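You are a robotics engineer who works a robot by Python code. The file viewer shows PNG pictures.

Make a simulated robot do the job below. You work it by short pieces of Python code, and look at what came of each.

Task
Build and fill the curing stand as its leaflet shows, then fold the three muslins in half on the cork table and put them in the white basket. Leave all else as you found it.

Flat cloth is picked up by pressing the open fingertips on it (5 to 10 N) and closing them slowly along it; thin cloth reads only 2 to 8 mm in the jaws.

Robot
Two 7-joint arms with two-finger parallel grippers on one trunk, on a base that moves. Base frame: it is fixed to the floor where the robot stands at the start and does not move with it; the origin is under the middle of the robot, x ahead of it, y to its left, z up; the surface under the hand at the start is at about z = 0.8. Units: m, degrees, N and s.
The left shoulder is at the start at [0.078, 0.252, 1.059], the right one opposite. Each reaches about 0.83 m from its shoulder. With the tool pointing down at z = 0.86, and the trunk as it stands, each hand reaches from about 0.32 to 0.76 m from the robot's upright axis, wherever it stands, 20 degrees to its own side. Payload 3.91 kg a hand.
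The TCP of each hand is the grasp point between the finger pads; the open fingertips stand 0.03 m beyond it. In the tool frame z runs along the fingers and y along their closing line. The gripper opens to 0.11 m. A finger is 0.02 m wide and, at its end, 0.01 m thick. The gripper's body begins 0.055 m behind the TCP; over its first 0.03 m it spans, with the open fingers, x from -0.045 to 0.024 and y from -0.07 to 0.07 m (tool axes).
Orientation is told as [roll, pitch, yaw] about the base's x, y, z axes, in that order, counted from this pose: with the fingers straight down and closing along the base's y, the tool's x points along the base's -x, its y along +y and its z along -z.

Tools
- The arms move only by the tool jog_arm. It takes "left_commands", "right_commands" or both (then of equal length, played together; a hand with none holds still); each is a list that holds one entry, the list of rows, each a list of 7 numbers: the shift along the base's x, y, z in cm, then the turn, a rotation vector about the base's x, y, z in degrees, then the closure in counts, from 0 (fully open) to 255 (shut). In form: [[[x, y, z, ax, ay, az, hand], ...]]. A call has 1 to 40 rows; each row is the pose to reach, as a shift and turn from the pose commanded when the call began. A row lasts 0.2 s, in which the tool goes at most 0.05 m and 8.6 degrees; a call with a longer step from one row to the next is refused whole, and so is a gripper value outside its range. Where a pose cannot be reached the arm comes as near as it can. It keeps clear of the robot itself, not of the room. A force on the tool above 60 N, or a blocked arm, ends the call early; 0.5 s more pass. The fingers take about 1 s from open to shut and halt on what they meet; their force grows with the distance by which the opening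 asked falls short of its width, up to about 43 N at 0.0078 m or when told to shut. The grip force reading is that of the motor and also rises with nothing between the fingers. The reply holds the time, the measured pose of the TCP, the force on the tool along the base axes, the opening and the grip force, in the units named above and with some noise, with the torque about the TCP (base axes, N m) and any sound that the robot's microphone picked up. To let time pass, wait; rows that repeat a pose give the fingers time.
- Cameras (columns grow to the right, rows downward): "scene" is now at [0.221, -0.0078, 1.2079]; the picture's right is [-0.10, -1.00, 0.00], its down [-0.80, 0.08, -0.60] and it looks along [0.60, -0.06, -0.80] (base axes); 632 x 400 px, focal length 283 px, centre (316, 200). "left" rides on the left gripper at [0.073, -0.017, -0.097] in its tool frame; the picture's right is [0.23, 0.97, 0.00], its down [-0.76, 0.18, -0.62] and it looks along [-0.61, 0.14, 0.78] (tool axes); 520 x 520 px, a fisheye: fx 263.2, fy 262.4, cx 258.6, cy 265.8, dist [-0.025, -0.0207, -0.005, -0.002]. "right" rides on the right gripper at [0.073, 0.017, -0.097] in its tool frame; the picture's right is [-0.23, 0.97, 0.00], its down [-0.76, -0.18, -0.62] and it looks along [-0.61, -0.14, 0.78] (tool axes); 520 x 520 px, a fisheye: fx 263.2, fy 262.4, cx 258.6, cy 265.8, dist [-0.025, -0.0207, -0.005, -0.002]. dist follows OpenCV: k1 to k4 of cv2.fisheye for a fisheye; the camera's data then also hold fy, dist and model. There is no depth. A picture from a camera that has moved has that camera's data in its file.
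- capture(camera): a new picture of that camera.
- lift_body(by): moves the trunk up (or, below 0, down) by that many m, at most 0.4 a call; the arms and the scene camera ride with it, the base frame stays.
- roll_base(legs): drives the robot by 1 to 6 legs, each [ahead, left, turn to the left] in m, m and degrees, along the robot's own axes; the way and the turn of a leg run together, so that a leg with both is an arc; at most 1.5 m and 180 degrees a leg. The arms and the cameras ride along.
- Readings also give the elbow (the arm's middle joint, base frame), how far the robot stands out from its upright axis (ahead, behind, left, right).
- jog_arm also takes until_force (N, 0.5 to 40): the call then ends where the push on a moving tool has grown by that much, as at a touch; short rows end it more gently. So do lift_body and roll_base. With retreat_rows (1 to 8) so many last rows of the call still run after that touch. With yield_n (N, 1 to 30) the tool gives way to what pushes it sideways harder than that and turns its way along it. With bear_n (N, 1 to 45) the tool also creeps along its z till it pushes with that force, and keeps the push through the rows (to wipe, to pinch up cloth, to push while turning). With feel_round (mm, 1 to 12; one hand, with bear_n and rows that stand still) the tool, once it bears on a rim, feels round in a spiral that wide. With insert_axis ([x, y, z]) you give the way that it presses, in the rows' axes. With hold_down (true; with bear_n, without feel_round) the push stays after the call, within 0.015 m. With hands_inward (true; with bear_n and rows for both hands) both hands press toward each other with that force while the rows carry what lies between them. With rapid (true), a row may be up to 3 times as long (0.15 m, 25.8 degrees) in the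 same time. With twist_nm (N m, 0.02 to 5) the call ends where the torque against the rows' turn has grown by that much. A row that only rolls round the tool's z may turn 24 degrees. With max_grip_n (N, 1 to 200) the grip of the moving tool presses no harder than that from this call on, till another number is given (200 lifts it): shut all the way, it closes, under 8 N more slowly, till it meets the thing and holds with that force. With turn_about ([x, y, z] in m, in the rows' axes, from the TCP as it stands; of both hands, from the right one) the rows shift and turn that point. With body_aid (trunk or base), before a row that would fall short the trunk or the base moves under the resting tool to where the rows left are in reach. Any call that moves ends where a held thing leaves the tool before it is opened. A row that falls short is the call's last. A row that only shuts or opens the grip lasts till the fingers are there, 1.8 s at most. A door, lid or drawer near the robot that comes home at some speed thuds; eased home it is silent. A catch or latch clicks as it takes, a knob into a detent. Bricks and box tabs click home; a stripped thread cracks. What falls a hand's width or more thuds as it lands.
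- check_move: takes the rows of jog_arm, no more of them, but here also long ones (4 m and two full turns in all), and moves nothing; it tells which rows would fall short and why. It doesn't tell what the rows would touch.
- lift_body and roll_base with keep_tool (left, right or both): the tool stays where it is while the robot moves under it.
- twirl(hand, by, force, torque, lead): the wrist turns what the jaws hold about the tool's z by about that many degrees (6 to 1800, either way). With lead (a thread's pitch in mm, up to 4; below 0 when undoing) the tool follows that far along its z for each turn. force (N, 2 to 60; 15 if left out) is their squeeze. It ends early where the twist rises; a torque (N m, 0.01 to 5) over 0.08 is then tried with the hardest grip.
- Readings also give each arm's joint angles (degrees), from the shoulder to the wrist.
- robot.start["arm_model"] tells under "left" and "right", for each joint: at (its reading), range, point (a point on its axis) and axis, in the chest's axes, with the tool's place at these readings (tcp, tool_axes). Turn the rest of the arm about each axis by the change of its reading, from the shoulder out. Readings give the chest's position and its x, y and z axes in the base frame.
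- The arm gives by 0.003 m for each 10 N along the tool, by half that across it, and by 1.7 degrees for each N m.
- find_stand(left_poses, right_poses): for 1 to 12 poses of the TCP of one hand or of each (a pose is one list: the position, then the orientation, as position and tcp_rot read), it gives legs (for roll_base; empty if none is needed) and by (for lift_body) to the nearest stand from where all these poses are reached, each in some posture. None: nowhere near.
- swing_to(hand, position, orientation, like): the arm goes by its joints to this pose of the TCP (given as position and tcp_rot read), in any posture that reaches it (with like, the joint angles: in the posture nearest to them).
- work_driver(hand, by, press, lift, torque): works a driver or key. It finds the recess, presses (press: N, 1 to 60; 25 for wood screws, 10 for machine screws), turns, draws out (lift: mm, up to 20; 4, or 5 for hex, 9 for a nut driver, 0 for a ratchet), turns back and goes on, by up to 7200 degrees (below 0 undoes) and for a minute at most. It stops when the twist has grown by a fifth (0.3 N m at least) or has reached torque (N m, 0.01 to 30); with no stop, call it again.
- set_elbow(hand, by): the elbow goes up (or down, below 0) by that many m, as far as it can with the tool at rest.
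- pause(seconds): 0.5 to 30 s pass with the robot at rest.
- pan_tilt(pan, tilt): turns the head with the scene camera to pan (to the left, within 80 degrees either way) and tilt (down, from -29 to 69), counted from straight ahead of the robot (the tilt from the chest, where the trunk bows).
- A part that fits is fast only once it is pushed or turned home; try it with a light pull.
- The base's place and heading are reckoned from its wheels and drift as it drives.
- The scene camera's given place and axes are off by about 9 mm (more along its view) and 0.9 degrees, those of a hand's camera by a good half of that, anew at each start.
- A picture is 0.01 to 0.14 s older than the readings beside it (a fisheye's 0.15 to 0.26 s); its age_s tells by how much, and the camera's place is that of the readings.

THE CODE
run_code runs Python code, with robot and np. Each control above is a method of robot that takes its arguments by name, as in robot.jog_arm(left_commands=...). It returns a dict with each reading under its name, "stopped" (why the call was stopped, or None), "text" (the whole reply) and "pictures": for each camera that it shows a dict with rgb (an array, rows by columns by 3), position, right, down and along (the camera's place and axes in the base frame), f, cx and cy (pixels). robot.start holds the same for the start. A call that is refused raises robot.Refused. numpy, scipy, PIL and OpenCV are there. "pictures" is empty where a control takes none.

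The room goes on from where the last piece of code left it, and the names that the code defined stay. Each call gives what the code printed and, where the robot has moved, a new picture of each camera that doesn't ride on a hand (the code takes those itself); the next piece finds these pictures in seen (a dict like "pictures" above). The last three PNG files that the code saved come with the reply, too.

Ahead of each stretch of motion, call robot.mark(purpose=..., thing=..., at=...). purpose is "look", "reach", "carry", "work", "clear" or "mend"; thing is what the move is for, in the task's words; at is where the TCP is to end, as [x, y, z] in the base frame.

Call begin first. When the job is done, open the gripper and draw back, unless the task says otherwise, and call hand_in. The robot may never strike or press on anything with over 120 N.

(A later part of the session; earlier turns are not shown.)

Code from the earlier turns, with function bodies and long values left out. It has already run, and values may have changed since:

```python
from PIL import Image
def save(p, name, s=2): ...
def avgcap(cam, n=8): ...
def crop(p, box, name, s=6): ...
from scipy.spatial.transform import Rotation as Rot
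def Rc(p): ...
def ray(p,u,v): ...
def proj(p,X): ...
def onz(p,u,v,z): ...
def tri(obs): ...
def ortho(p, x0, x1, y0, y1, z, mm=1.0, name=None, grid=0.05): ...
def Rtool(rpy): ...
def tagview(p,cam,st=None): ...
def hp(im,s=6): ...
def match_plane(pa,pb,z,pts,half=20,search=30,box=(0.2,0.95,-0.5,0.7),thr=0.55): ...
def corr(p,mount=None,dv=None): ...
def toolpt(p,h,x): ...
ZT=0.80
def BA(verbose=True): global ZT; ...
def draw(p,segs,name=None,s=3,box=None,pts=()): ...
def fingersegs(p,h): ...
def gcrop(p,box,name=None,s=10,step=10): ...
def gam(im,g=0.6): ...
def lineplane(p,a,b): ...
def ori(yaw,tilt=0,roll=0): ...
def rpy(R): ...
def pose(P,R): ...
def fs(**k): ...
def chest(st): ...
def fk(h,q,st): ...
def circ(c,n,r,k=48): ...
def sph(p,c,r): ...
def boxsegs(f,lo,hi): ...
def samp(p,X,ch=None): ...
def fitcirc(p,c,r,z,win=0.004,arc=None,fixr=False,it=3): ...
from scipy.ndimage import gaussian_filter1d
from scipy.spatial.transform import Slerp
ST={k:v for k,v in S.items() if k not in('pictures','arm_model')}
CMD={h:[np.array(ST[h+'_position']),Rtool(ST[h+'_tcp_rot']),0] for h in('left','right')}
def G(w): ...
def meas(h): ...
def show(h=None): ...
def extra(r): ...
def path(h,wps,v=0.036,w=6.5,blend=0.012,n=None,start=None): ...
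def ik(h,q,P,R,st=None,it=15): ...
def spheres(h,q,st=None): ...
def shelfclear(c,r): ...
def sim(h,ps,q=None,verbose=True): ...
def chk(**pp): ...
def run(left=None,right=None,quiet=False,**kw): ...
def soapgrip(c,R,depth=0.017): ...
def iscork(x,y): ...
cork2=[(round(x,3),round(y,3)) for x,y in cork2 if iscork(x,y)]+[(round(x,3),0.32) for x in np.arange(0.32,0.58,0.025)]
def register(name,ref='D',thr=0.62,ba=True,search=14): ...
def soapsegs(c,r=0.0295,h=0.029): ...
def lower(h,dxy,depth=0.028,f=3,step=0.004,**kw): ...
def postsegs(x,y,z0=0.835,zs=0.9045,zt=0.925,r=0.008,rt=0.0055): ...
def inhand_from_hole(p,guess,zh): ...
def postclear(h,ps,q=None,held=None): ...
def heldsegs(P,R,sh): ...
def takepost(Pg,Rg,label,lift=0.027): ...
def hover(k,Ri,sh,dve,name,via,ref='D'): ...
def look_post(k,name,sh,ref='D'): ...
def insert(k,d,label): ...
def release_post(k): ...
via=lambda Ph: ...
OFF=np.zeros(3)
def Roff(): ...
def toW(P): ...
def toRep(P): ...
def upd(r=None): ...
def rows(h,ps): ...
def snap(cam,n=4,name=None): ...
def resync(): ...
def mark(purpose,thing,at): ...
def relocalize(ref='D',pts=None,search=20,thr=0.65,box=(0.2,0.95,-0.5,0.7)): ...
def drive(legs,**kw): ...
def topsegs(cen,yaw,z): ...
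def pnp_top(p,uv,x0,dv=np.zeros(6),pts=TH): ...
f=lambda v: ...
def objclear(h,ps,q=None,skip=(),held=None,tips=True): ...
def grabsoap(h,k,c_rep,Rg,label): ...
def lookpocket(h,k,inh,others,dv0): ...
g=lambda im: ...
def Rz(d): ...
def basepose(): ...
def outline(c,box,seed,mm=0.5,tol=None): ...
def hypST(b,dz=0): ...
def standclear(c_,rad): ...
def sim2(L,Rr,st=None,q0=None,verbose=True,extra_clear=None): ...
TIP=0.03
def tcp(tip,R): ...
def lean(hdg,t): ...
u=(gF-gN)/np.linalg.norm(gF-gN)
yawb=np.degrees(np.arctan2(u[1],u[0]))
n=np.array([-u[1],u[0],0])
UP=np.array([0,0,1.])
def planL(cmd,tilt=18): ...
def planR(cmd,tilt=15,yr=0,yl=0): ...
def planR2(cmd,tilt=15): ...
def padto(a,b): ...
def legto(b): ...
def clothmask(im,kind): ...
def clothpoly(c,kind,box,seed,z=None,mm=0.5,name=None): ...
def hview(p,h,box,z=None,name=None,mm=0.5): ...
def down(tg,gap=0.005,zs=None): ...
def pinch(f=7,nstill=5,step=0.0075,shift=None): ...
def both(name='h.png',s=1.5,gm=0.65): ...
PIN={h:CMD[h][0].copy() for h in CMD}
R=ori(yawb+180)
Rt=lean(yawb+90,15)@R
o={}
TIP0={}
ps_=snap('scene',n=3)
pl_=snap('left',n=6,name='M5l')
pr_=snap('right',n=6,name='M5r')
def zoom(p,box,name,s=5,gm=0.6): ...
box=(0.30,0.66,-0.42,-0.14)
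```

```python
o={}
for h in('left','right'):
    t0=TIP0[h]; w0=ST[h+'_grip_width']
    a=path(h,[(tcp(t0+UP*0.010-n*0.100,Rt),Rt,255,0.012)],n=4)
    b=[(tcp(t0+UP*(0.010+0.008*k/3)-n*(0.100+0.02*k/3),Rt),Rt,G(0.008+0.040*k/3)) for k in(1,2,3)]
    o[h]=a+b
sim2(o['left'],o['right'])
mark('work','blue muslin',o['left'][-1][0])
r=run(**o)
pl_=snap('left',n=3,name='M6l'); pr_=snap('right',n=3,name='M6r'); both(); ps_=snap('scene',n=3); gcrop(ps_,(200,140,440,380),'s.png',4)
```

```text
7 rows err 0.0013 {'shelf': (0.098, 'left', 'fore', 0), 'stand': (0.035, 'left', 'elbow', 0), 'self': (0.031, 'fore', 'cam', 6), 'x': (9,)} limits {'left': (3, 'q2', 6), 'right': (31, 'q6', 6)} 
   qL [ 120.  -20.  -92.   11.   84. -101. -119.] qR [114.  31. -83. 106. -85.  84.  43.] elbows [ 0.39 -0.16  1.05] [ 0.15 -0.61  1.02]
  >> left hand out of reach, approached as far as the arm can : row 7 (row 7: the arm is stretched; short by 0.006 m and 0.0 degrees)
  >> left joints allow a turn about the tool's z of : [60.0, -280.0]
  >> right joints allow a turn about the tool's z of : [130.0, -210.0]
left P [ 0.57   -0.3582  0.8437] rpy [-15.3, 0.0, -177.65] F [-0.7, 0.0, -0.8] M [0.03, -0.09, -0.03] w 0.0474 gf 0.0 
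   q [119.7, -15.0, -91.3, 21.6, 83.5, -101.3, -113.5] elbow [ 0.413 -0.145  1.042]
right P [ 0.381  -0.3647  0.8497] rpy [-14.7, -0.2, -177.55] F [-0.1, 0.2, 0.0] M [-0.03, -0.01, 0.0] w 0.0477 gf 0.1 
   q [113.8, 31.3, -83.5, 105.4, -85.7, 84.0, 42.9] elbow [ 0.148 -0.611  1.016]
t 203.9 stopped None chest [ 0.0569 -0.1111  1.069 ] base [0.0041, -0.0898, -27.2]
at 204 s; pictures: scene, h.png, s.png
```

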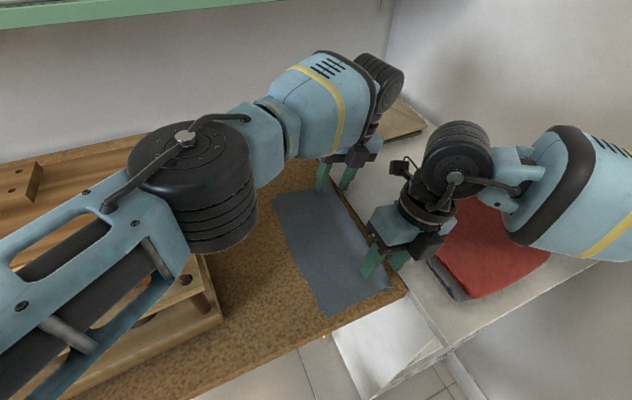

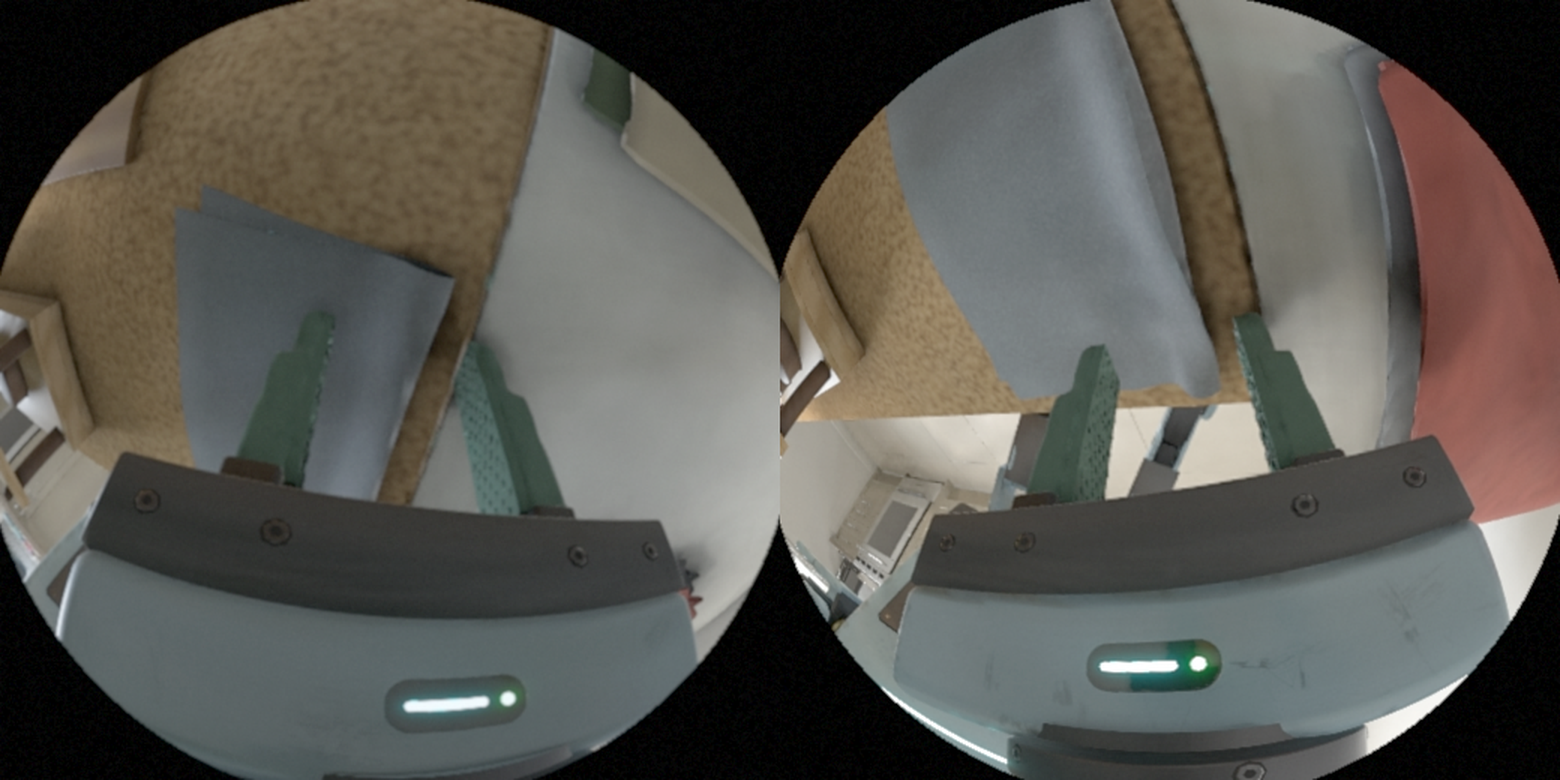

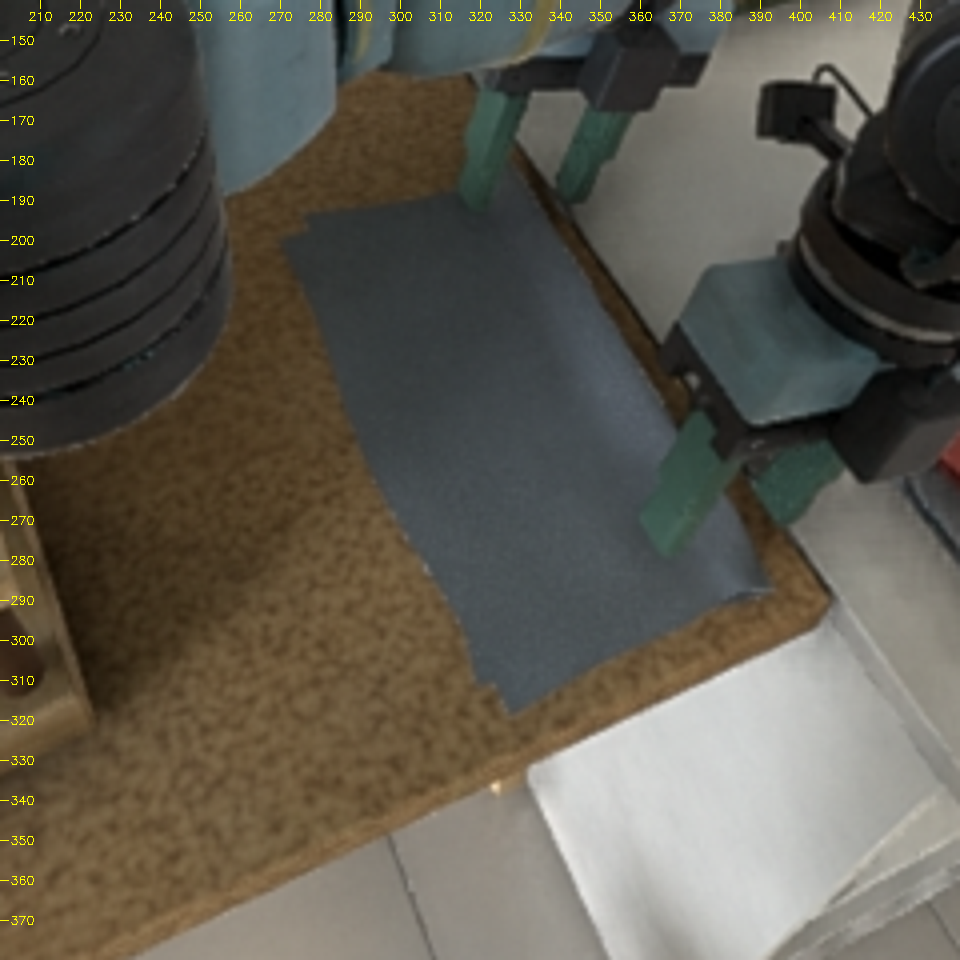

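```python
resync()
def rob(p,b=None):
    b=basepose() if b is None else b; return Rz(b[2])@np.array(p,float)+[b[0],b[1],0]
hb=basepose()[2]; o={}
for h,s in(('left',1),('right',-1)):
    P,Rc_,g=CMD[h]; Rg=ori(hb-90); Pg=rob([0.465,s*0.099,1.012])
    Rm=Slerp([0,1],Rot.from_matrix([Rc_,Rg]))(0.55).as_matrix(); Pm=P+(Pg-P)*0.7; Pm[2]=0.955
    o[h]=path(h,[(P+UP*0.035+(Pg-P)*[0.08,0.08,0],None,None,0.025),(Pm,Rm,G(0.075)),(Pg,Rg,None)],n=15)
q=sim2(o['left'],o['right']); chk(**o); OUT=o
def foldplan(gL,gR,hang,tilt=15,th=0,R=None,H=0.108,trav=0.135):
    """gL,gR: fingertip points on the cloth; hang: shift of the hanging place along the far direction"""
    v=(gL-gR)*[1,1,0]; v/=np.linalg.norm(v); f=np.array([v[1],-v[0],0]); yw=np.degrees(np.arctan2(f[1],f[0])); R=ori(yw-90) if R is None else R
    Rh=lean(yw,th)@R; Rt=lean(yw,tilt)@R; Rm=lean(yw,th+(tilt-th)*0.4)@R; out={}
    for h,g0,s in(('left',gL,-1),('right',gR,1)):
        t0=g0+v*s*0.001; st_=[tcp(g0,R),R,255]; Ra=lean(yw,th*0.6)@R
        up=path(h,[(tcp(t0+UP*0.012,R),R,255,0.012),(tcp(t0+UP*H*0.5+f*hang*0.6,Ra),Ra,255,0.02),(tcp(t0+UP*H+f*hang,Rh),Rh,255,0.02)],start=st_,n=11)
        dn=path(h,[(tcp(t0+UP*(H-0.025)+f*(hang-0.05),Rm),Rm,255,0.016),(tcp(t0+UP*0.012+f*(hang-trav+0.012),Rt),Rt,255,0.018),(tcp(t0+UP*0.010+f*(hang-trav),Rt),Rt,255,0.012)],start=up[-1],n=13)
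        dz=0.025*np.sin(np.radians(tilt))
        rel=[(tcp(t0+UP*(0.010+dz*k/3)+f*(hang-trav-0.02*k/3),Rt),Rt,G(0.008+0.040*k/3)) for k in(1,2,3)]
        out[h]=[up,dn,rel]
    return out
pL,pR=np.array([0.414,0.570,ZT+.002]),np.array([0.424,0.373,ZT+.002]); yL,yR=np.array([0.692,0.587,ZT+.002]),np.array([0.703,0.390,ZT+.002])
for nm,(gL,gR,hang,tilt,th),bs in(('pink',(pL,pR,0.055,15,0),[(-0.05,0.447,3),(-0.03,0.447,3)]),('yellow',(yL,yR,-0.062,22,25),[(0.04,0.452,3),(0.06,0.452,3)])):
    fp=foldplan(gL,gR,hang,tilt,th)
    for b in bs:
        st,cmd,back=hypST(b); print(nm,b)
        ap={h:path(h,[(rob([0.465,s*0.099,0.90],b),ori(b[2]-90),None),(tcp(g0+UP*0.03,ori(b[2]-90)),None,None),(tcp(g0,ori(b[2]-90)),None,None)],start=[rob([0.465,s*0.099,1.012],b),ori(b[2]-90),G(0.075)]) for h,s,g0 in(('left',1,gL),('right',-1,gR))}
        q1=sim2(ap['left'],ap['right'],st,q); sim2(sum(fp['left'],[]),sum(fp['right'],[]),st,q1)
```

```text
15 rows err 0.0002 {'shelf': (0.066, 'left', 'elbow', 14), 'stand': (0.056, 'left', 'elbow', 1), 'self': (0.023, 'body', 'cam', 6), 'x': (9,)} limits {'left': (7, 'q6', 9), 'right': (9, 'q6', 14)} 
   qL [ 130.   27.  -74.  103.  101. -107.  -11.] qR [131.  28. -75. 104. -78. 106. -12.] elbows [0.52 0.07 1.11] [ 0.16 -0.6   1.11]
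check: every row is in reach
pink (-0.05, 0.447, 3)
7 rows err 0.0001 {'shelf': (0.122, 'left', 'body', 0), 'stand': (0.023, 'right', 'fore2', 6), 'self': (0.051, 'body', 'cam', 6), 'x': (9,)} limits {'left': (9, 'q6', 0), 'right': (10, 'q6', 0)} 
   qL [113.  29. -85. 108.  83. -93. -12.] qR [115.  31. -86. 108. -97.  92. -12.] elbows [0.31 0.86 1.01] [0.34 0.07 1.02]
27 rows err 0.0002 {'shelf': (0.098, 'left', 'body', 10), 'stand': (0.025, 'right', 'fore2', 0), 'self': (0.049, 'body', 'cam', 23), 'x': (9,)} limits {'left': (6, 'q4', 26), 'right': (5, 'q4', 26)} 
   qL [115.  31. -89. 138.  69. -97.  16.] qR [ 116.   32.  -90.  139. -110.   96.   15.] elbows [0.3  0.87 1.02] [0.34 0.07 1.03]
pink (-0.03, 0.447, 3)
7 rows err 0.0001 {'shelf': (0.103, 'left', 'body', 0), 'stand': (0.012, 'right', 'elbow', 6), 'self': (0.051, 'body', 'cam', 6), 'x': (9,)} limits {'left': (9, 'q6', 0), 'right': (10, 'q6', 0)} 
   qL [113.  31. -85. 112.  83. -93.  -9.] qR [114.  31. -87. 113. -97.  92.  -9.] elbows [0.32 0.86 1.01] [0.36 0.07 1.02]
27 rows err 0.0002 {'shelf': (0.098, 'left', 'body', 10), 'stand': (0.013, 'right', 'elbow', 0), 'self': (0.049, 'body', 'cam', 23), 'x': (9,)} limits {'left': (3, 'q4', 26), 'right': (2, 'q4', 26)} 
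   qL [115.  30. -89. 141.  70. -99.  20.] qR [ 116.   31.  -90.  142. -110.   97.   20.] elbows [0.32 0.86 1.02] [0.36 0.07 1.02]
yellow (0.04, 0.452, 3)
12 rows err 0.0001 {'shelf': (0.001, 'left', 'fore', 8), 'stand': (0.026, 'right', 'elbow', 5), 'self': (0.051, 'body', 'cam', 11), 'x': (9,)} limits {'left': (9, 'q6', 0), 'right': (10, 'q6', 0)} 
   qL [117.   9. -85.  51.  83. -90. -49.] qR [117.  10. -86.  51. -96.  89. -49.] elbows [0.43 0.75 1.03] [0.46 0.2  1.03]
27 rows err 0.0002 {'shelf': (0.005, 'left', 'wrist', 6), 'stand': (0.006, 'right', 'elbow', 23), 'self': (0.049, 'body', 'cam', 23), 'x': (9,)} limits {'left': (14, 'q4', 26), 'right': (14, 'q4', 26)} 
   qL [116.  32. -90. 130.  62. -94.   7.] qR [ 118.   33.  -91.  130. -118.   92.    7.] elbows [0.39 0.88 1.03] [0.43 0.07 1.03]
yellow (0.06, 0.452, 3)
11 rows err 0.0 {'shelf': (-0.0, 'left', 'fore', 7), 'stand': (0.03, 'right', 'elbow', 4), 'self': (0.051, 'body', 'cam', 10), 'x': (9,)} limits {'left': (9, 'q6', 0), 'right': (10, 'q6', 0)} 
   qL [116.  13. -85.  60.  83. -90. -44.] qR [117.  13. -86.  60. -96.  90. -44.] elbows [0.45 0.78 1.03] [0.48 0.18 1.03]
27 rows err 0.0002 {'shelf': (0.005, 'left', 'wrist', 6), 'stand': (0.006, 'right', 'elbow', 22), 'self': (0.049, 'body', 'cam', 23), 'x': (9,)} limits {'left': (10, 'q4', 26), 'right': (10, 'q4', 26)} 
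   qL [116.  32. -90. 134.  62. -96.  10.] qR [ 117.   33.  -91.  134. -118.   94.   10.] elbows [0.41 0.88 1.02] [0.45 0.07 1.03]
at 204 s; pictures: scene
```

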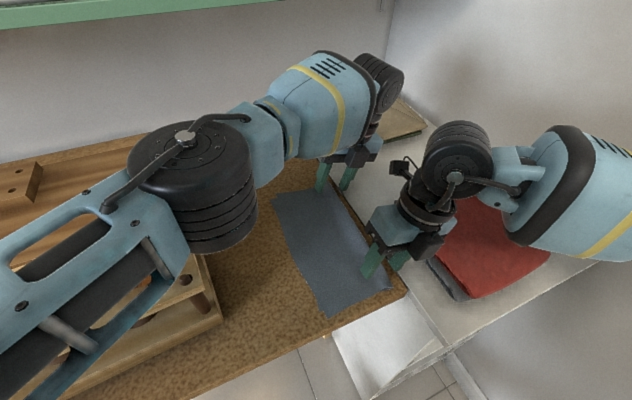

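```python
def elbowq(h,q,dz,st=None):
    st=st or ST; q=np.array(q,float); T,R_,pts,ax=fk(h,q,st); z0=pts[3][2]
    for _ in range(200):
        T2,R2,pts,ax=fk(h,q,st); e=z0+dz-pts[3][2]
        if abs(e)<0.001: break
        J=np.vstack([np.cross(ax,T2-pts).T,0.3*ax.T]); nv=np.linalg.svd(J)[2][-1]
        d=(fk(h,q+nv*0.1,st)[2][3][2]-pts[3][2])/0.1; q=q+nv*np.clip(e/d,-2,2); q,_=ik(h,q,T,R_,st)
    return q
def foldplan(gL,gR,hang,tilt=15,th=0,R=None,H=0.108,trav=0.135,mid=(0.5,0.6,0.6)):
    v=(gL-gR)*[1,1,0]; v/=np.linalg.norm(v); f=np.array([v[1],-v[0],0]); yw=np.degrees(np.arctan2(f[1],f[0])); R=ori(yw-90) if R is None else R
    Rh=lean(yw,th)@R; Rt=lean(yw,tilt)@R; Rm=lean(yw,th+(tilt-th)*0.4)@R; out={}
    for h,g0,s in(('left',gL,-1),('right',gR,1)):
        t0=g0+v*s*0.001; st_=[tcp(g0,R),R,255]; Ra=lean(yw,th*mid[2])@R
        up=path(h,[(tcp(t0+UP*0.010,R),R,255,0.012),(tcp(t0+UP*H*mid[0]+f*hang*mid[1],Ra),Ra,255,0.02),(tcp(t0+UP*H+f*hang,Rh),Rh,255,0.02)],start=st_,n=11 if th==0 else 14)
        dn=path(h,[(tcp(t0+UP*(H-0.025)+f*(hang-0.05),Rm),Rm,255,0.016),(tcp(t0+UP*0.012+f*(hang-trav+0.012),Rt),Rt,255,0.018),(tcp(t0+UP*0.010+f*(hang-trav),Rt),Rt,255,0.012)],start=up[-1],n=13)
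        dz=0.025*np.sin(np.radians(tilt))
        rel=[(tcp(t0+UP*(0.010+dz*k/3)+f*(hang-trav-0.02*k/3),Rt),Rt,G(0.008+0.040*k/3)) for k in(1,2,3)]
        out[h]=[up,dn,rel]
    return out
qs=dict(q); st0,_,_=hypST(basepose()); qs['right']=elbowq('right',q['right'],0.05); print(qs['right'].round())
b=(-0.05,0.447,3); st,cmd,back=hypST(b); fp=foldplan(pL,pR,0.055,15,0)
ap={h:path(h,[(tcp(g0+UP*0.03,ori(b[2]-90)),None,None),(tcp(g0,ori(b[2]-90)),None,None)],start=[rob([0.465,s*0.099,1.012],b),ori(b[2]-90),G(0.075)]) for h,s,g0 in(('left',1,pL),('right',-1,pR))}
q1=sim2(ap['left'],ap['right'],st,qs); q2=sim2(sum(fp['left'],[]),sum(fp['right'],[]),st,q1)
# out of the pink, up to 5 cm, then on to the yellow after a step forward
up={h:path(h,[(rob([0.47,s*0.099,0.885],b),ori(b[2]-90),G(0.075))],start=fp[h][2][-1]) for h,s in(('left',1),('right',-1))}
q3=sim2(up['left'],up['right'],st,q2)
for b2 in[(0.04,0.452,3),(0.06,0.452,3)]:
    st,cmd,back=hypST(b2)
    ap={h:path(h,[(tcp(g0+UP*0.02,ori(b[2]-90)),None,None),(tcp(g0,ori(b[2]-90)),None,None)],start=[rob([0.47,s*0.099,0.885],b2),ori(b[2]-90),G(0.075)]) for h,s,g0 in(('left',1,yL),('right',-1,yR))}
    q4=sim2(ap['left'],ap['right'],st,q3)
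    for hang,th,mid in[(-0.062,30,(0.35,0.9,0.7)),(-0.07,28,(0.3,1.0,0.7)),(-0.065,32,(0.3,1.0,0.8))]:
        fy=foldplan(yL,yR,hang,20,th,mid=mid); print(b2,hang,th); sim2(sum(fy['left'],[]),sum(fy['right'],[]),st,q4)
```

```text
[142.  30. -89. 104. -71.  96. -14.]
7 rows err 0.0001 {'shelf': (0.122, 'left', 'body', 0), 'stand': (0.041, 'right', 'fore', 6), 'self': (0.051, 'body', 'cam', 6), 'x': (9,)} limits {'left': (9, 'q6', 0), 'right': (20, 'q6', 0)} 
   qL [113.  29. -85. 108.  83. -93. -12.] qR [ 126.   30. -100.  108.  -90.   81.  -12.] elbows [0.31 0.86 1.01] [0.35 0.08 1.07]
27 rows err 0.0002 {'shelf': (0.098, 'left', 'body', 10), 'stand': (0.044, 'right', 'fore', 0), 'self': (0.049, 'body', 'cam', 23), 'x': (9,)} limits {'left': (6, 'q4', 26), 'right': (5, 'q4', 26)} 
   qL [115.  31. -89. 138.  69. -97.  16.] qR [ 131.   31. -103.  139. -107.   84.   20.] elbows [0.3  0.87 1.02] [0.34 0.07 1.09]
5 rows err 0.0002 {'shelf': (0.16, 'left', 'wrist', 4), 'stand': (0.061, 'right', 'body', 2), 'self': (0.049, 'body', 'cam', 0), 'x': (9,)} limits {'left': (9, 'q4', 0), 'right': (8, 'q4', 0)} 
   qL [119.  29. -82. 108.  89. -96. -12.] qR [132.  30. -98. 109. -83.  84. -13.] elbows [0.31 0.86 1.04] [0.34 0.08 1.1 ]
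8 rows err 0.0001 {'shelf': (0.002, 'right', 'fore', 4), 'stand': (0.052, 'right', 'elbow', 7), 'self': (0.051, 'body', 'cam', 7), 'x': (9,)} limits {'left': (19, 'q6', 0), 'right': (30, 'q6', 5)} 
   qL [117.  10. -85.  51.  84. -90. -49.] qR [123.   9. -99.  51. -84.  83. -49.] elbows [0.43 0.75 1.03] [0.46 0.2  1.06]
(0.04, 0.452, 3) -0.062 30
30 rows err 0.0002 {'shelf': (0.008, 'right', 'fore', 2), 'stand': (0.049, 'right', 'fore', 26), 'self': (0.049, 'body', 'cam', 26), 'x': (9,)} limits {'left': (15, 'q4', 29), 'right': (15, 'q4', 29)} 
   qL [117.  32. -90. 129.  65. -93.   6.] qR [ 133.   31. -106.  129. -110.   79.   11.] elbows [0.39 0.88 1.03] [0.43 0.08 1.1 ]
(0.04, 0.452, 3) -0.07 28
30 rows err 0.0002 {'shelf': (0.009, 'right', 'fore', 2), 'stand': (0.047, 'right', 'fore', 26), 'self': (0.049, 'body', 'cam', 26), 'x': (9,)} limits {'left': (14, 'q4', 29), 'right': (13, 'q4', 29)} 
   qL [117.  32. -90. 130.  65. -93.   8.] qR [ 133.   31. -106.  131. -110.   80.   12.] elbows [0.39 0.88 1.03] [0.43 0.08 1.1 ]
(0.04, 0.452, 3) -0.065 32
30 rows err 0.0002 {'shelf': (0.01, 'right', 'fore', 2), 'stand': (0.048, 'right', 'fore', 26), 'self': (0.049, 'body', 'cam', 26), 'x': (9,)} limits {'left': (15, 'q4', 29), 'right': (14, 'q4', 29)} 
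   qL [117.  32. -90. 129.  65. -93.   7.] qR [ 133.   31. -106.  130. -110.   79.   11.] elbows [0.39 0.88 1.03] [0.43 0.08 1.1 ]
7 rows err 0.0001 {'shelf': (-0.0, 'right', 'fore', 4), 'stand': (0.062, 'right', 'elbow', 6), 'self': (0.051, 'body', 'cam', 6), 'x': (9,)} limits {'left': (19, 'q6', 0), 'right': (31, 'q6', 4)} 
   qL [117.  13. -85.  60.  83. -90. -44.] qR [124.  13. -99.  60. -84.  83. -44.] elbows [0.45 0.78 1.03] [0.48 0.18 1.06]
(0.06, 0.452, 3) -0.062 30
30 rows err 0.0002 {'shelf': (0.007, 'right', 'fore', 3), 'stand': (0.049, 'right', 'fore', 26), 'self': (0.049, 'body', 'cam', 26), 'x': (9,)} limits {'left': (12, 'q4', 29), 'right': (11, 'q4', 29)} 
   qL [117.  32. -90. 132.  64. -94.   9.] qR [ 132.   31. -106.  133. -111.   81.   14.] elbows [0.41 0.88 1.03] [0.45 0.08 1.1 ]
(0.06, 0.452, 3) -0.07 28
30 rows err 0.0002 {'shelf': (0.007, 'right', 'fore', 2), 'stand': (0.048, 'right', 'fore', 26), 'self': (0.049, 'body', 'cam', 26), 'x': (9,)} limits {'left': (10, 'q4', 29), 'right': (10, 'q4', 29)} 
   qL [116.  32. -90. 134.  64. -95.  11.] qR [ 132.   31. -106.  134. -111.   81.   16.] elbows [0.41 0.88 1.03] [0.45 0.08 1.1 ]
(0.06, 0.452, 3) -0.065 32
30 rows err 0.0002 {'shelf': (0.008, 'right', 'fore', 2), 'stand': (0.049, 'right', 'fore', 26), 'self': (0.049, 'body', 'cam', 26), 'x': (9,)} limits {'left': (11, 'q4', 29), 'right': (11, 'q4', 29)} 
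   qL [117.  32. -90. 133.  64. -95.  10.] qR [ 133.   31. -106.  133. -111.   81.   15.] elbows [0.41 0.88 1.03] [0.45 0.08 1.1 ]
at 204 s; pictures: none, as the robot has not moved
```

```python
def pairpose(c,yw,tilt,sp,g,dz=(0,0)):
    """c: midpoint of the fingertips; yw: the pair's facing; returns {hand:(P,R,g)}"""
    R=lean(yw,tilt)@ori(yw-90); v=Rz(yw)@np.array([0,1.,0])
    return {h:(tcp(np.array(c)+v*s*sp/2+UP*d,R),R,g) for h,s,d in(('left',1,dz[0]),('right',-1,dz[1]))}
def pairnow(cmd=None):
    cmd=cmd or CMD; t={h:cmd[h][0]+cmd[h][1][:,2]*TIP for h in cmd}; v=t['left']-t['right']; yw=np.degrees(np.arctan2(-v[0],v[1])); f=Rz(yw)@[1,0,0]
    tl=np.degrees(np.arcsin(np.mean([cmd[h][1][:,2]@f for h in cmd])))
    return (t['left']+t['right'])/2,yw,tl,np.linalg.norm(v[:2]),cmd['left'][2],(v[2]/2,-v[2]/2)
def pairpath(wps,n=None,v=0.034,w=6.0,start=None):
    """wps: (c,yw,tilt,sp,g[,speed]) with None = keep"""
    s0=start or pairnow(); dz=s0[5]; X=[np.r_[s0[0],s0[1],s0[2],s0[3],s0[4]]]; ts=[0]
    for wp in wps:
        x=X[-1].copy(); vv=wp[5] if len(wp)>5 else v
        if wp[0] is not None: x[:3]=wp[0]
        for i in range(1,5):
            if wp[i] is not None: x[2+i]=wp[i]
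        a,b_=pairpose(X[-1][:3],*X[-1][3:]),pairpose(x[:3],*x[3:]); d=max(np.linalg.norm(a[h][0]-b_[h][0]) for h in a)
        ts.append(ts[-1]+max(d/vv,np.hypot(*(x-X[-1])[3:5])/w,abs(x[6]-X[-1][6])/60,0.2)); X.append(x)
    X=np.array(X); T=ts[-1]; dt=0.05; sig=0.55; pad=2*sig; tt=np.arange(-pad*2,T+pad*2,dt); F=np.stack([np.interp(tt.clip(0,T),ts,X[:,i]) for i in range(7)],1)
    Fs=gaussian_filter1d(F,sig/dt,axis=0,mode='nearest',truncate=2); Fs[:,6]=F[:,6]; N=n or int(np.ceil(T+1.5*pad)); out={'left':[],'right':[]}
    for k,t in enumerate(np.linspace(-pad*0.6,T+pad*0.9,N+1)[1:]):
        x=Fs[int(round((t-tt[0])/dt))] if k<N-1 else X[-1]; pp=pairpose(x[:3],*x[3:],dz=dz)
        for h in out: out[h].append(pp[h])
    out_end=(X[-1][:3],*X[-1][3:],dz); pairpath.end=out_end
    return out
s0=pairnow(); print(s0)
c0=s0[0]; cg=rob([0.465,0,0.982])
s0=(s0[0],s0[1],s0[2],s0[3],s0[4],(s0[5][0],s0[5][1]))
cm=c0+(cg-c0)*0.75; cm[2]=0.92
o=pairpath([(c0+UP*0.035+(cg-c0)*[0.1,0.1,0],None,None,0.197,None,0.025),(cm,s0[1]+(hb-s0[1])*0.55,0,0.198,G(0.075)),(cg,hb,0,0.198,None)],start=s0)
print(o['left'][0][0]-CMD['left'][0],o['right'][0][0]-CMD['right'][0],[np.degrees(Rot.from_matrix(o[h][0][1]@CMD[h][1].T).magnitude()) for h in o])
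q=sim2(o['left'],o['right']); chk(**o)
```

```text
(array([ 0.4751, -0.3537,  0.8177]), np.float64(-87.91662961186003), np.float64(-14.998909964315311), np.float64(0.18921315749545312), 144.0, (np.float64(-0.00295943337912119), np.float64(0.00295943337912119)))
[-0.0006  0.0015  0.0092] [-0.0027  0.0011  0.0091] [np.float64(0.402177070342407), np.float64(0.5139517930824342)]
14 rows err 0.0001 {'shelf': (0.066, 'left', 'elbow', 12), 'stand': (0.058, 'left', 'elbow', 3), 'self': (0.043, 'fore', 'cam', 0), 'x': (9,)} limits {'left': (8, 'q6', 12), 'right': (9, 'q6', 13)} 
   qL [ 130.   27.  -74.  104.  101. -107.  -11.] qR [131.  28. -75. 104. -78. 106. -12.] elbows [0.52 0.07 1.11] [ 0.16 -0.6   1.11]
check: every row is in reach
at 204 s; pictures: scene
```

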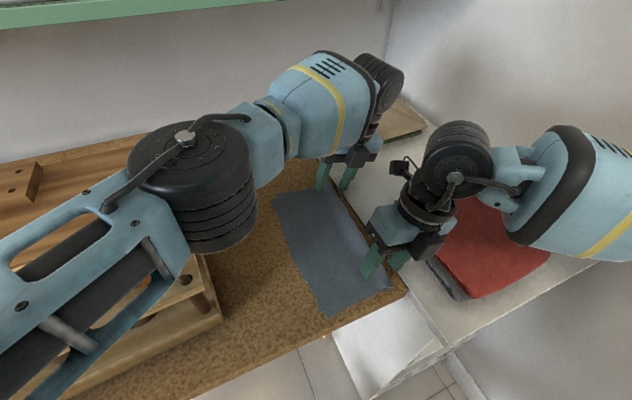

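```python
cg=rob([0.465,0,0.992])
o=pairpath([(c0+UP*0.035+(cg-c0)*[0.1,0.1,0],None,None,0.197,None,0.025),(cm,s0[1]+(hb-s0[1])*0.55,0,0.198,G(0.075)),(cg,hb,0,0.198,None)],start=s0)
for h in o: o[h][-1]=pairpose(cg,hb,0,0.198,G(0.075))[h]
q=sim2(o['left'],o['right'])
mark('clear','blue muslin',o['left'][-1][0])
r=run(**o)
pl_=snap('left',n=3,name='M7l'); pr_=snap('right',n=3,name='M7r'); both(); ps_=snap('scene',n=4,name='M7s')
box=(0.30,0.66,-0.42,-0.14)
Image.fromarray(np.hstack([hview(pl_,'left',box,ZT+0.004),hview(pr_,'right',box,ZT+0.004)])).save('b.png')
```

```text
14 rows err 0.0001 {'shelf': (0.067, 'left', 'elbow', 12), 'stand': (0.058, 'left', 'elbow', 3), 'self': (0.043, 'fore', 'cam', 0), 'x': (9,)} limits {'left': (7, 'q6', 13), 'right': (8, 'q6', 12)} 
   qL [ 131.   27.  -74.  103.  102. -108.  -11.] qR [132.  28. -75. 103. -77. 107. -12.] elbows [0.52 0.07 1.11] [ 0.16 -0.6   1.12]
  >> left joints allow a turn about the tool's z of : [160.0, -200.0]
  >> right joints allow a turn about the tool's z of : [200.0, -160.0]
left P [ 0.4615 -0.2164  1.0222] rpy [0.2, 0.2, -117.65] F [0.0, -0.4, -0.5] M [0.04, 0.01, 0.0] w 0.0736 gf 0.0 
   q [137.0, 27.8, -80.9, 102.7, 106.0, -102.4, -12.0] elbow [0.513 0.078 1.139]
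right P [ 0.3685 -0.392   1.0219] rpy [0.0, 0.1, -117.65] F [-0.1, -0.1, -0.3] M [0.02, 0.0, 0.02] w 0.0736 gf 0.1 
   q [137.9, 29.1, -82.1, 103.2, -73.1, 101.5, -13.4] elbow [ 0.15  -0.599  1.142]
t 207.3 stopped None chest [ 0.057  -0.1112  1.0681] base [0.0041, -0.0899, -27.2]
at 207 s; pictures: scene, h.png, b.png
```

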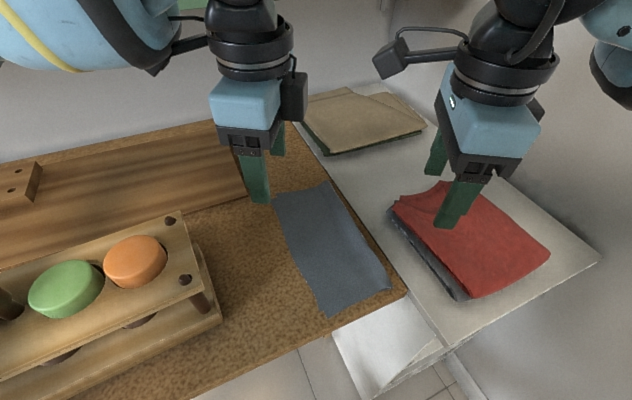

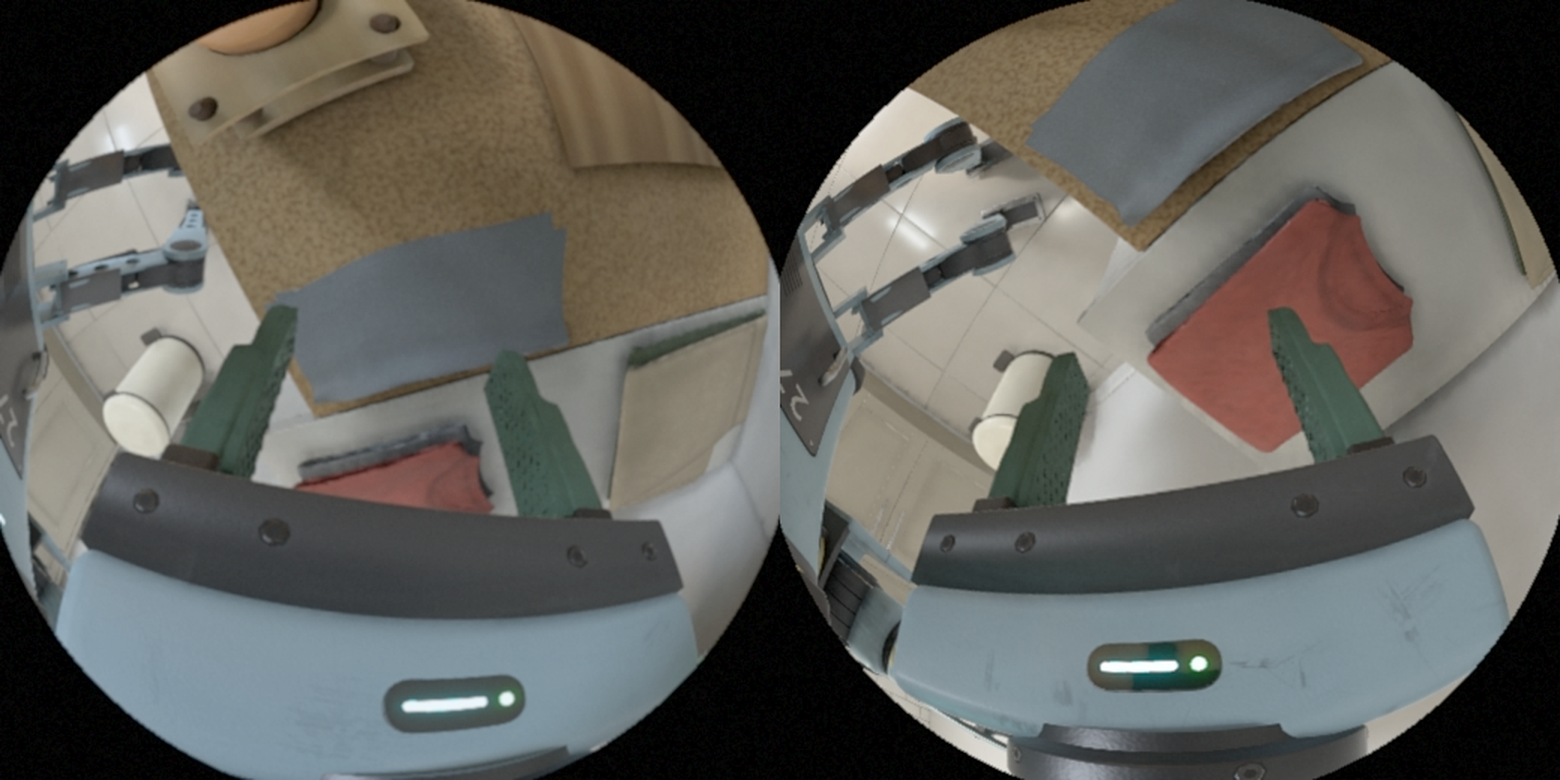

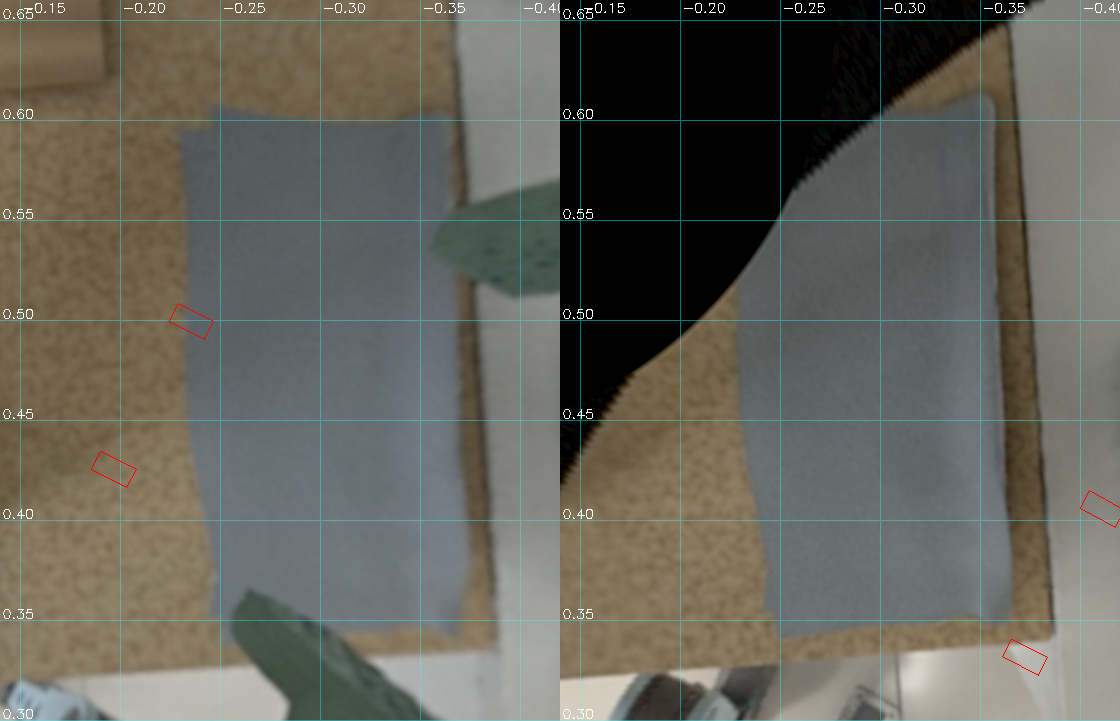

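```python
B2=(-0.05,0.447,3)
mark('reach','pink muslin',pL+UP*TIP)
r=drive([legto(B2)]); print(basepose())
ps_=snap('scene',n=6,name='M8s'); pl_=snap('left',n=4,name='M8l'); pr_=snap('right',n=4,name='M8r'); both()
box=(0.24,0.90,0.20,0.70)
Image.fromarray(np.hstack([ortho(corr(ps_),*box,ZT+0.001,1,None,0.05),hview(pl_,'left',box,mm=1),hview(pr_,'right',box,mm=1)])).save('b.png')
```

```text
left P [0.4208 0.5782 1.022 ] rpy [0.2, 0.2, -87.75] F [0.3, -0.5, -0.2] M [0.06, 0.03, 0.0] w 0.0736 gf 0.0 
   q [136.9, 27.8, -80.9, 102.7, 106.0, -102.4, -12.1] elbow [0.319 0.86  1.138]
right P [0.4276 0.3799 1.0217] rpy [0.0, 0.1, -87.85] F [-0.1, -0.1, 0.0] M [0.02, 0.0, 0.02] w 0.0736 gf 0.0 
   q [137.9, 29.1, -82.1, 103.2, -73.1, 101.5, -13.4] elbow [0.341 0.092 1.142]
t 212.4 stopped None chest [0.0179 0.4681 1.0679] base [-0.045, 0.4626, 2.9]
[-0.0389  0.466   2.2543]
at 212 s; pictures: scene, h.png, b.png
```

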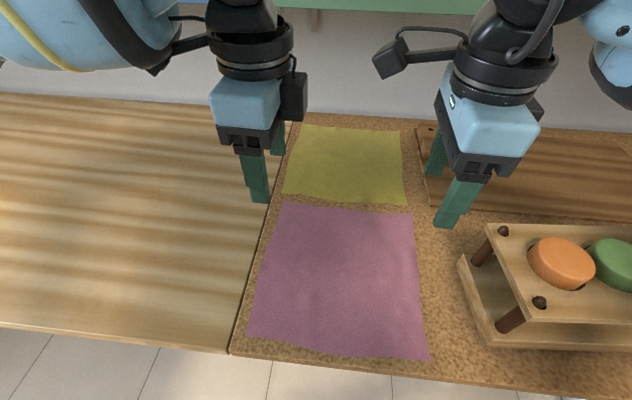

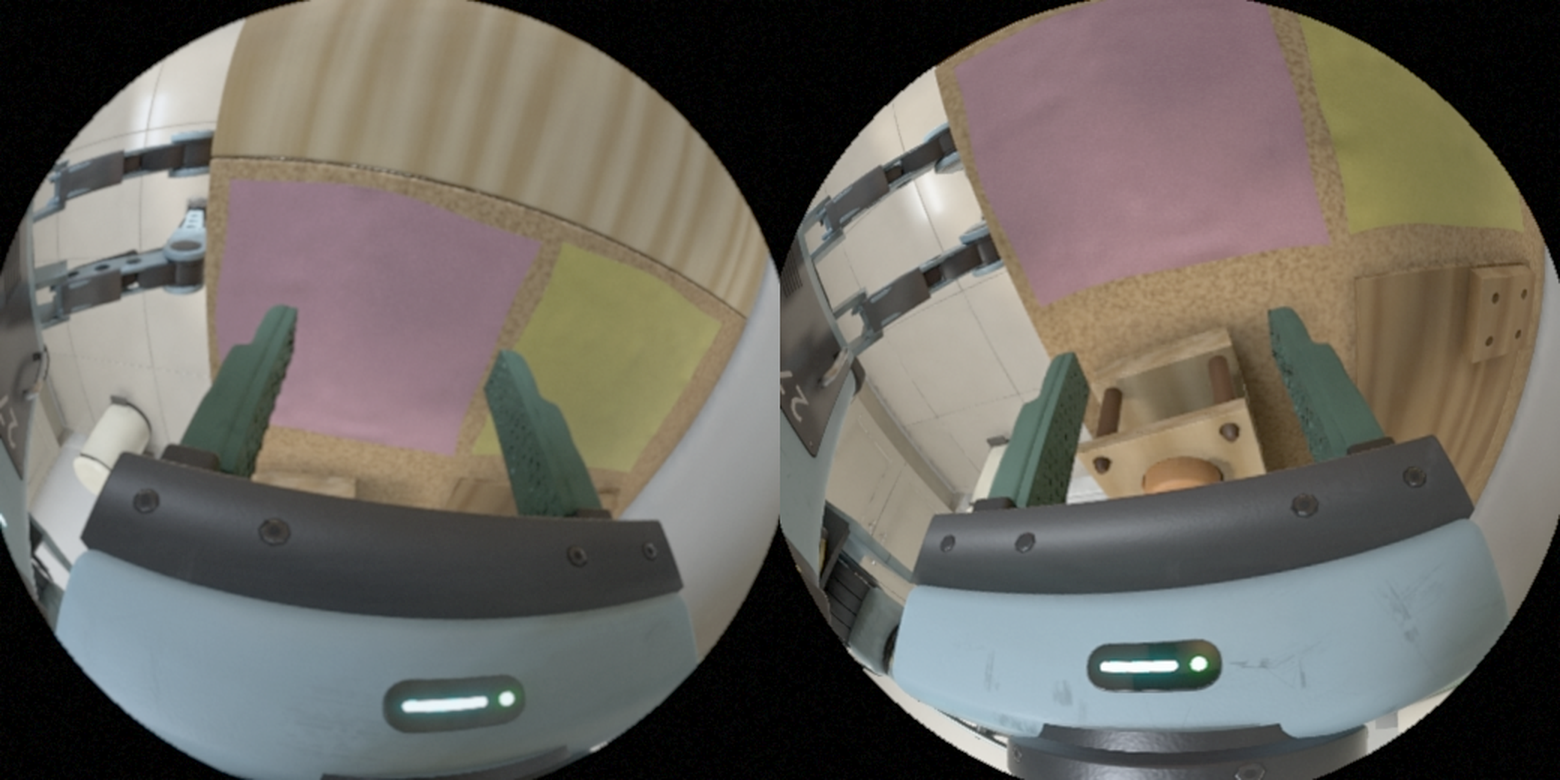

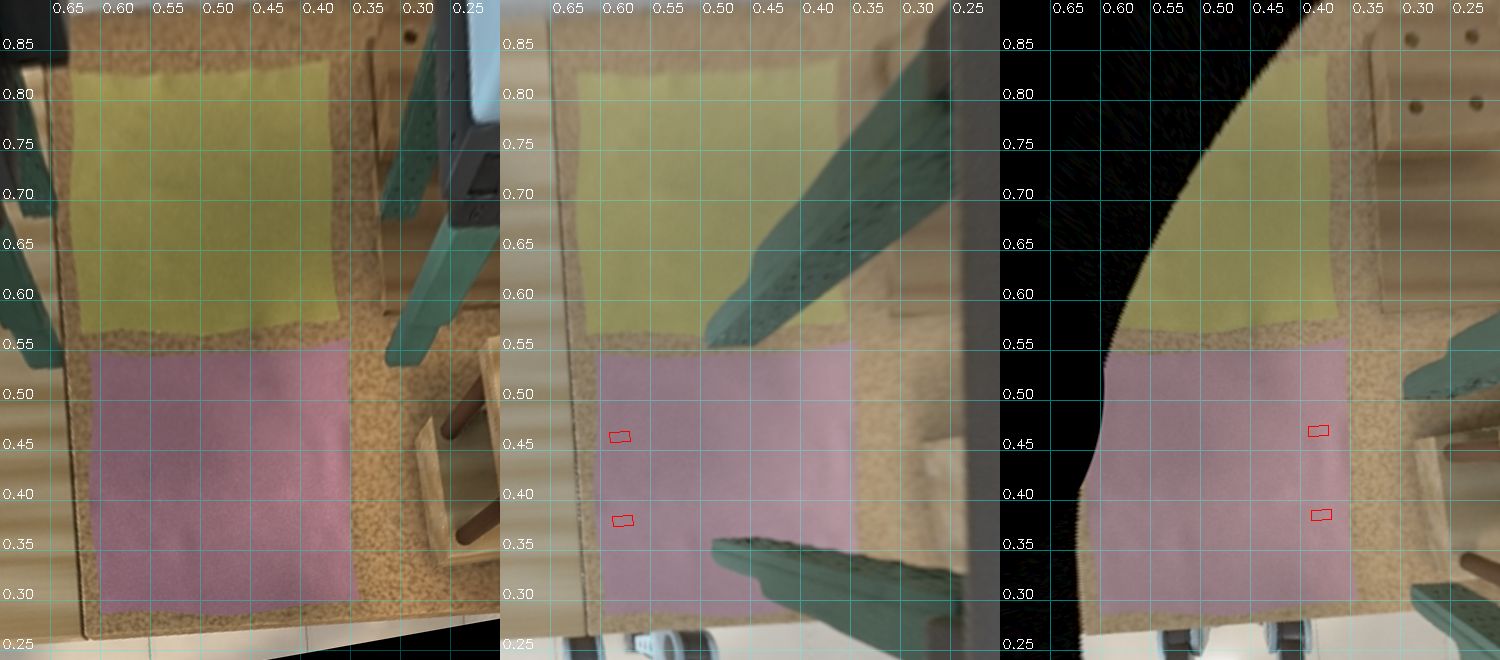

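```python
print(np.array(cork2).shape, np.array(cork2).min(0), np.array(cork2).max(0))
ptsL=[(x,y) for x in np.arange(0.30,0.58,0.02) for y in np.arange(0.16,0.33,0.02) if (x<0.315 or y>0.295 or x>0.5)]
try:
    off0=OFF.copy(); relocalize('A',pts=ptsL,search=25,thr=0.6); print(basepose(),OFF)
except Exception as e: print('fail',e)
```

```text
(102, 2) [ 0.3   -0.295] [0.775 0.33 ]
reloc n 28 shift mm [-0.7628 -9.1468] deg 0.23793055218771492 res mm 0.08085323484058327
[-0.0403  0.4548  2.4922] [ 0.0014 -0.0081 -0.0071]
at 212 s; pictures: none, as the robot has not moved
```

```python
ps_=snap('scene',n=6,name='M8s'); pl_=snap('left',n=4,name='M8l'); pr_=snap('right',n=4,name='M8r')
def midline(P,ys):
    out=[]
    for y in ys:
        s=P[abs(P[:,1]-y)<0.004]
        if len(s): out.append((y,s[:,0].min(),s[:,0].max(),(s[:,0].min()+s[:,0].max())/2))
    return np.array(out)
box=(0.24,0.62,0.28,0.66); ims=[]
for p in(ps_,pl_,pr_):
    Pp,cp,corp,im=clothpoly(corr(p),'pink',box,(0.42,0.47),mm=0.8); ims.append(im); print(midline(Pp,[0.36,0.38,0.47,0.56,0.58]).round(4)); s=Pp[abs(Pp[:,0]-0.42)<0.003]; print('sides',s[:,1].min(),s[:,1].max())
Image.fromarray(np.hstack(ims)).save('a.png')
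Py,cy,cory,im=clothpoly(corr(ps_),'yellow',(0.53,0.88,0.30,0.68),(0.7,0.49),mm=0.6,name='b.png'); print(midline(Py,[0.38,0.40,0.49,0.58,0.60]).round(4)); s=Py[abs(Py[:,0]-0.70)<0.003]; print('sides',s[:,1].min(),s[:,1].max())
```

```text
pink area 0.0652 centre [0.4176 0.4696] corners NL FL FR NR [[0.2856, 0.588], [0.544, 0.5984], [0.5568, 0.3456], [0.3008, 0.3344]]
[[0.36   0.2976 0.556  0.4268]
 [0.38   0.296  0.5512 0.4236]
 [0.47   0.2848 0.5456 0.4152]
 [0.56   0.288  0.5416 0.4148]
 [0.58   0.2856 0.5432 0.4144]]
sides 0.3416 0.6008
pink area 0.0581 centre [0.4276 0.4728] corners NL FL FR NR [[0.2856, 0.5848], [0.5432, 0.5944], [0.5544, 0.3392], [0.3464, 0.336]]
[[0.36   0.3496 0.5528 0.4512]
 [0.38   0.352  0.5488 0.4504]
 [0.47   0.2832 0.544  0.4136]
 [0.56   0.2864 0.5416 0.414 ]
 [0.58   0.2848 0.5432 0.414 ]]
sides 0.3368 0.5968
pink area 0.065 centre [0.4176 0.47  ] corners NL FL FR NR [[0.2872, 0.5904], [0.5472, 0.5904], [0.5584, 0.3472], [0.3016, 0.336]]
[[0.36   0.2992 0.5584 0.4288]
 [0.38   0.2968 0.5536 0.4252]
 [0.47   0.2848 0.5472 0.416 ]
 [0.56   0.2872 0.5432 0.4152]
 [0.58   0.2856 0.5464 0.416 ]]
sides 0.3432 0.6072000000000001
yellow area 0.0636 centre [0.6971 0.49  ] corners NL FL FR NR [[0.5674, 0.6086], [0.8212, 0.6164], [0.8326, 0.368], [0.5842, 0.3578]]
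[[0.38   0.5812 0.8332 0.7072]
 [0.4    0.5788 0.829  0.7039]
 [0.49   0.5656 0.8224 0.694 ]
 [0.58   0.5686 0.82   0.6943]
 [0.6    0.5674 0.8218 0.6946]]
sides 0.3614000000000001 0.6200000000000001
at 212 s; pictures: a.png, b.png
```

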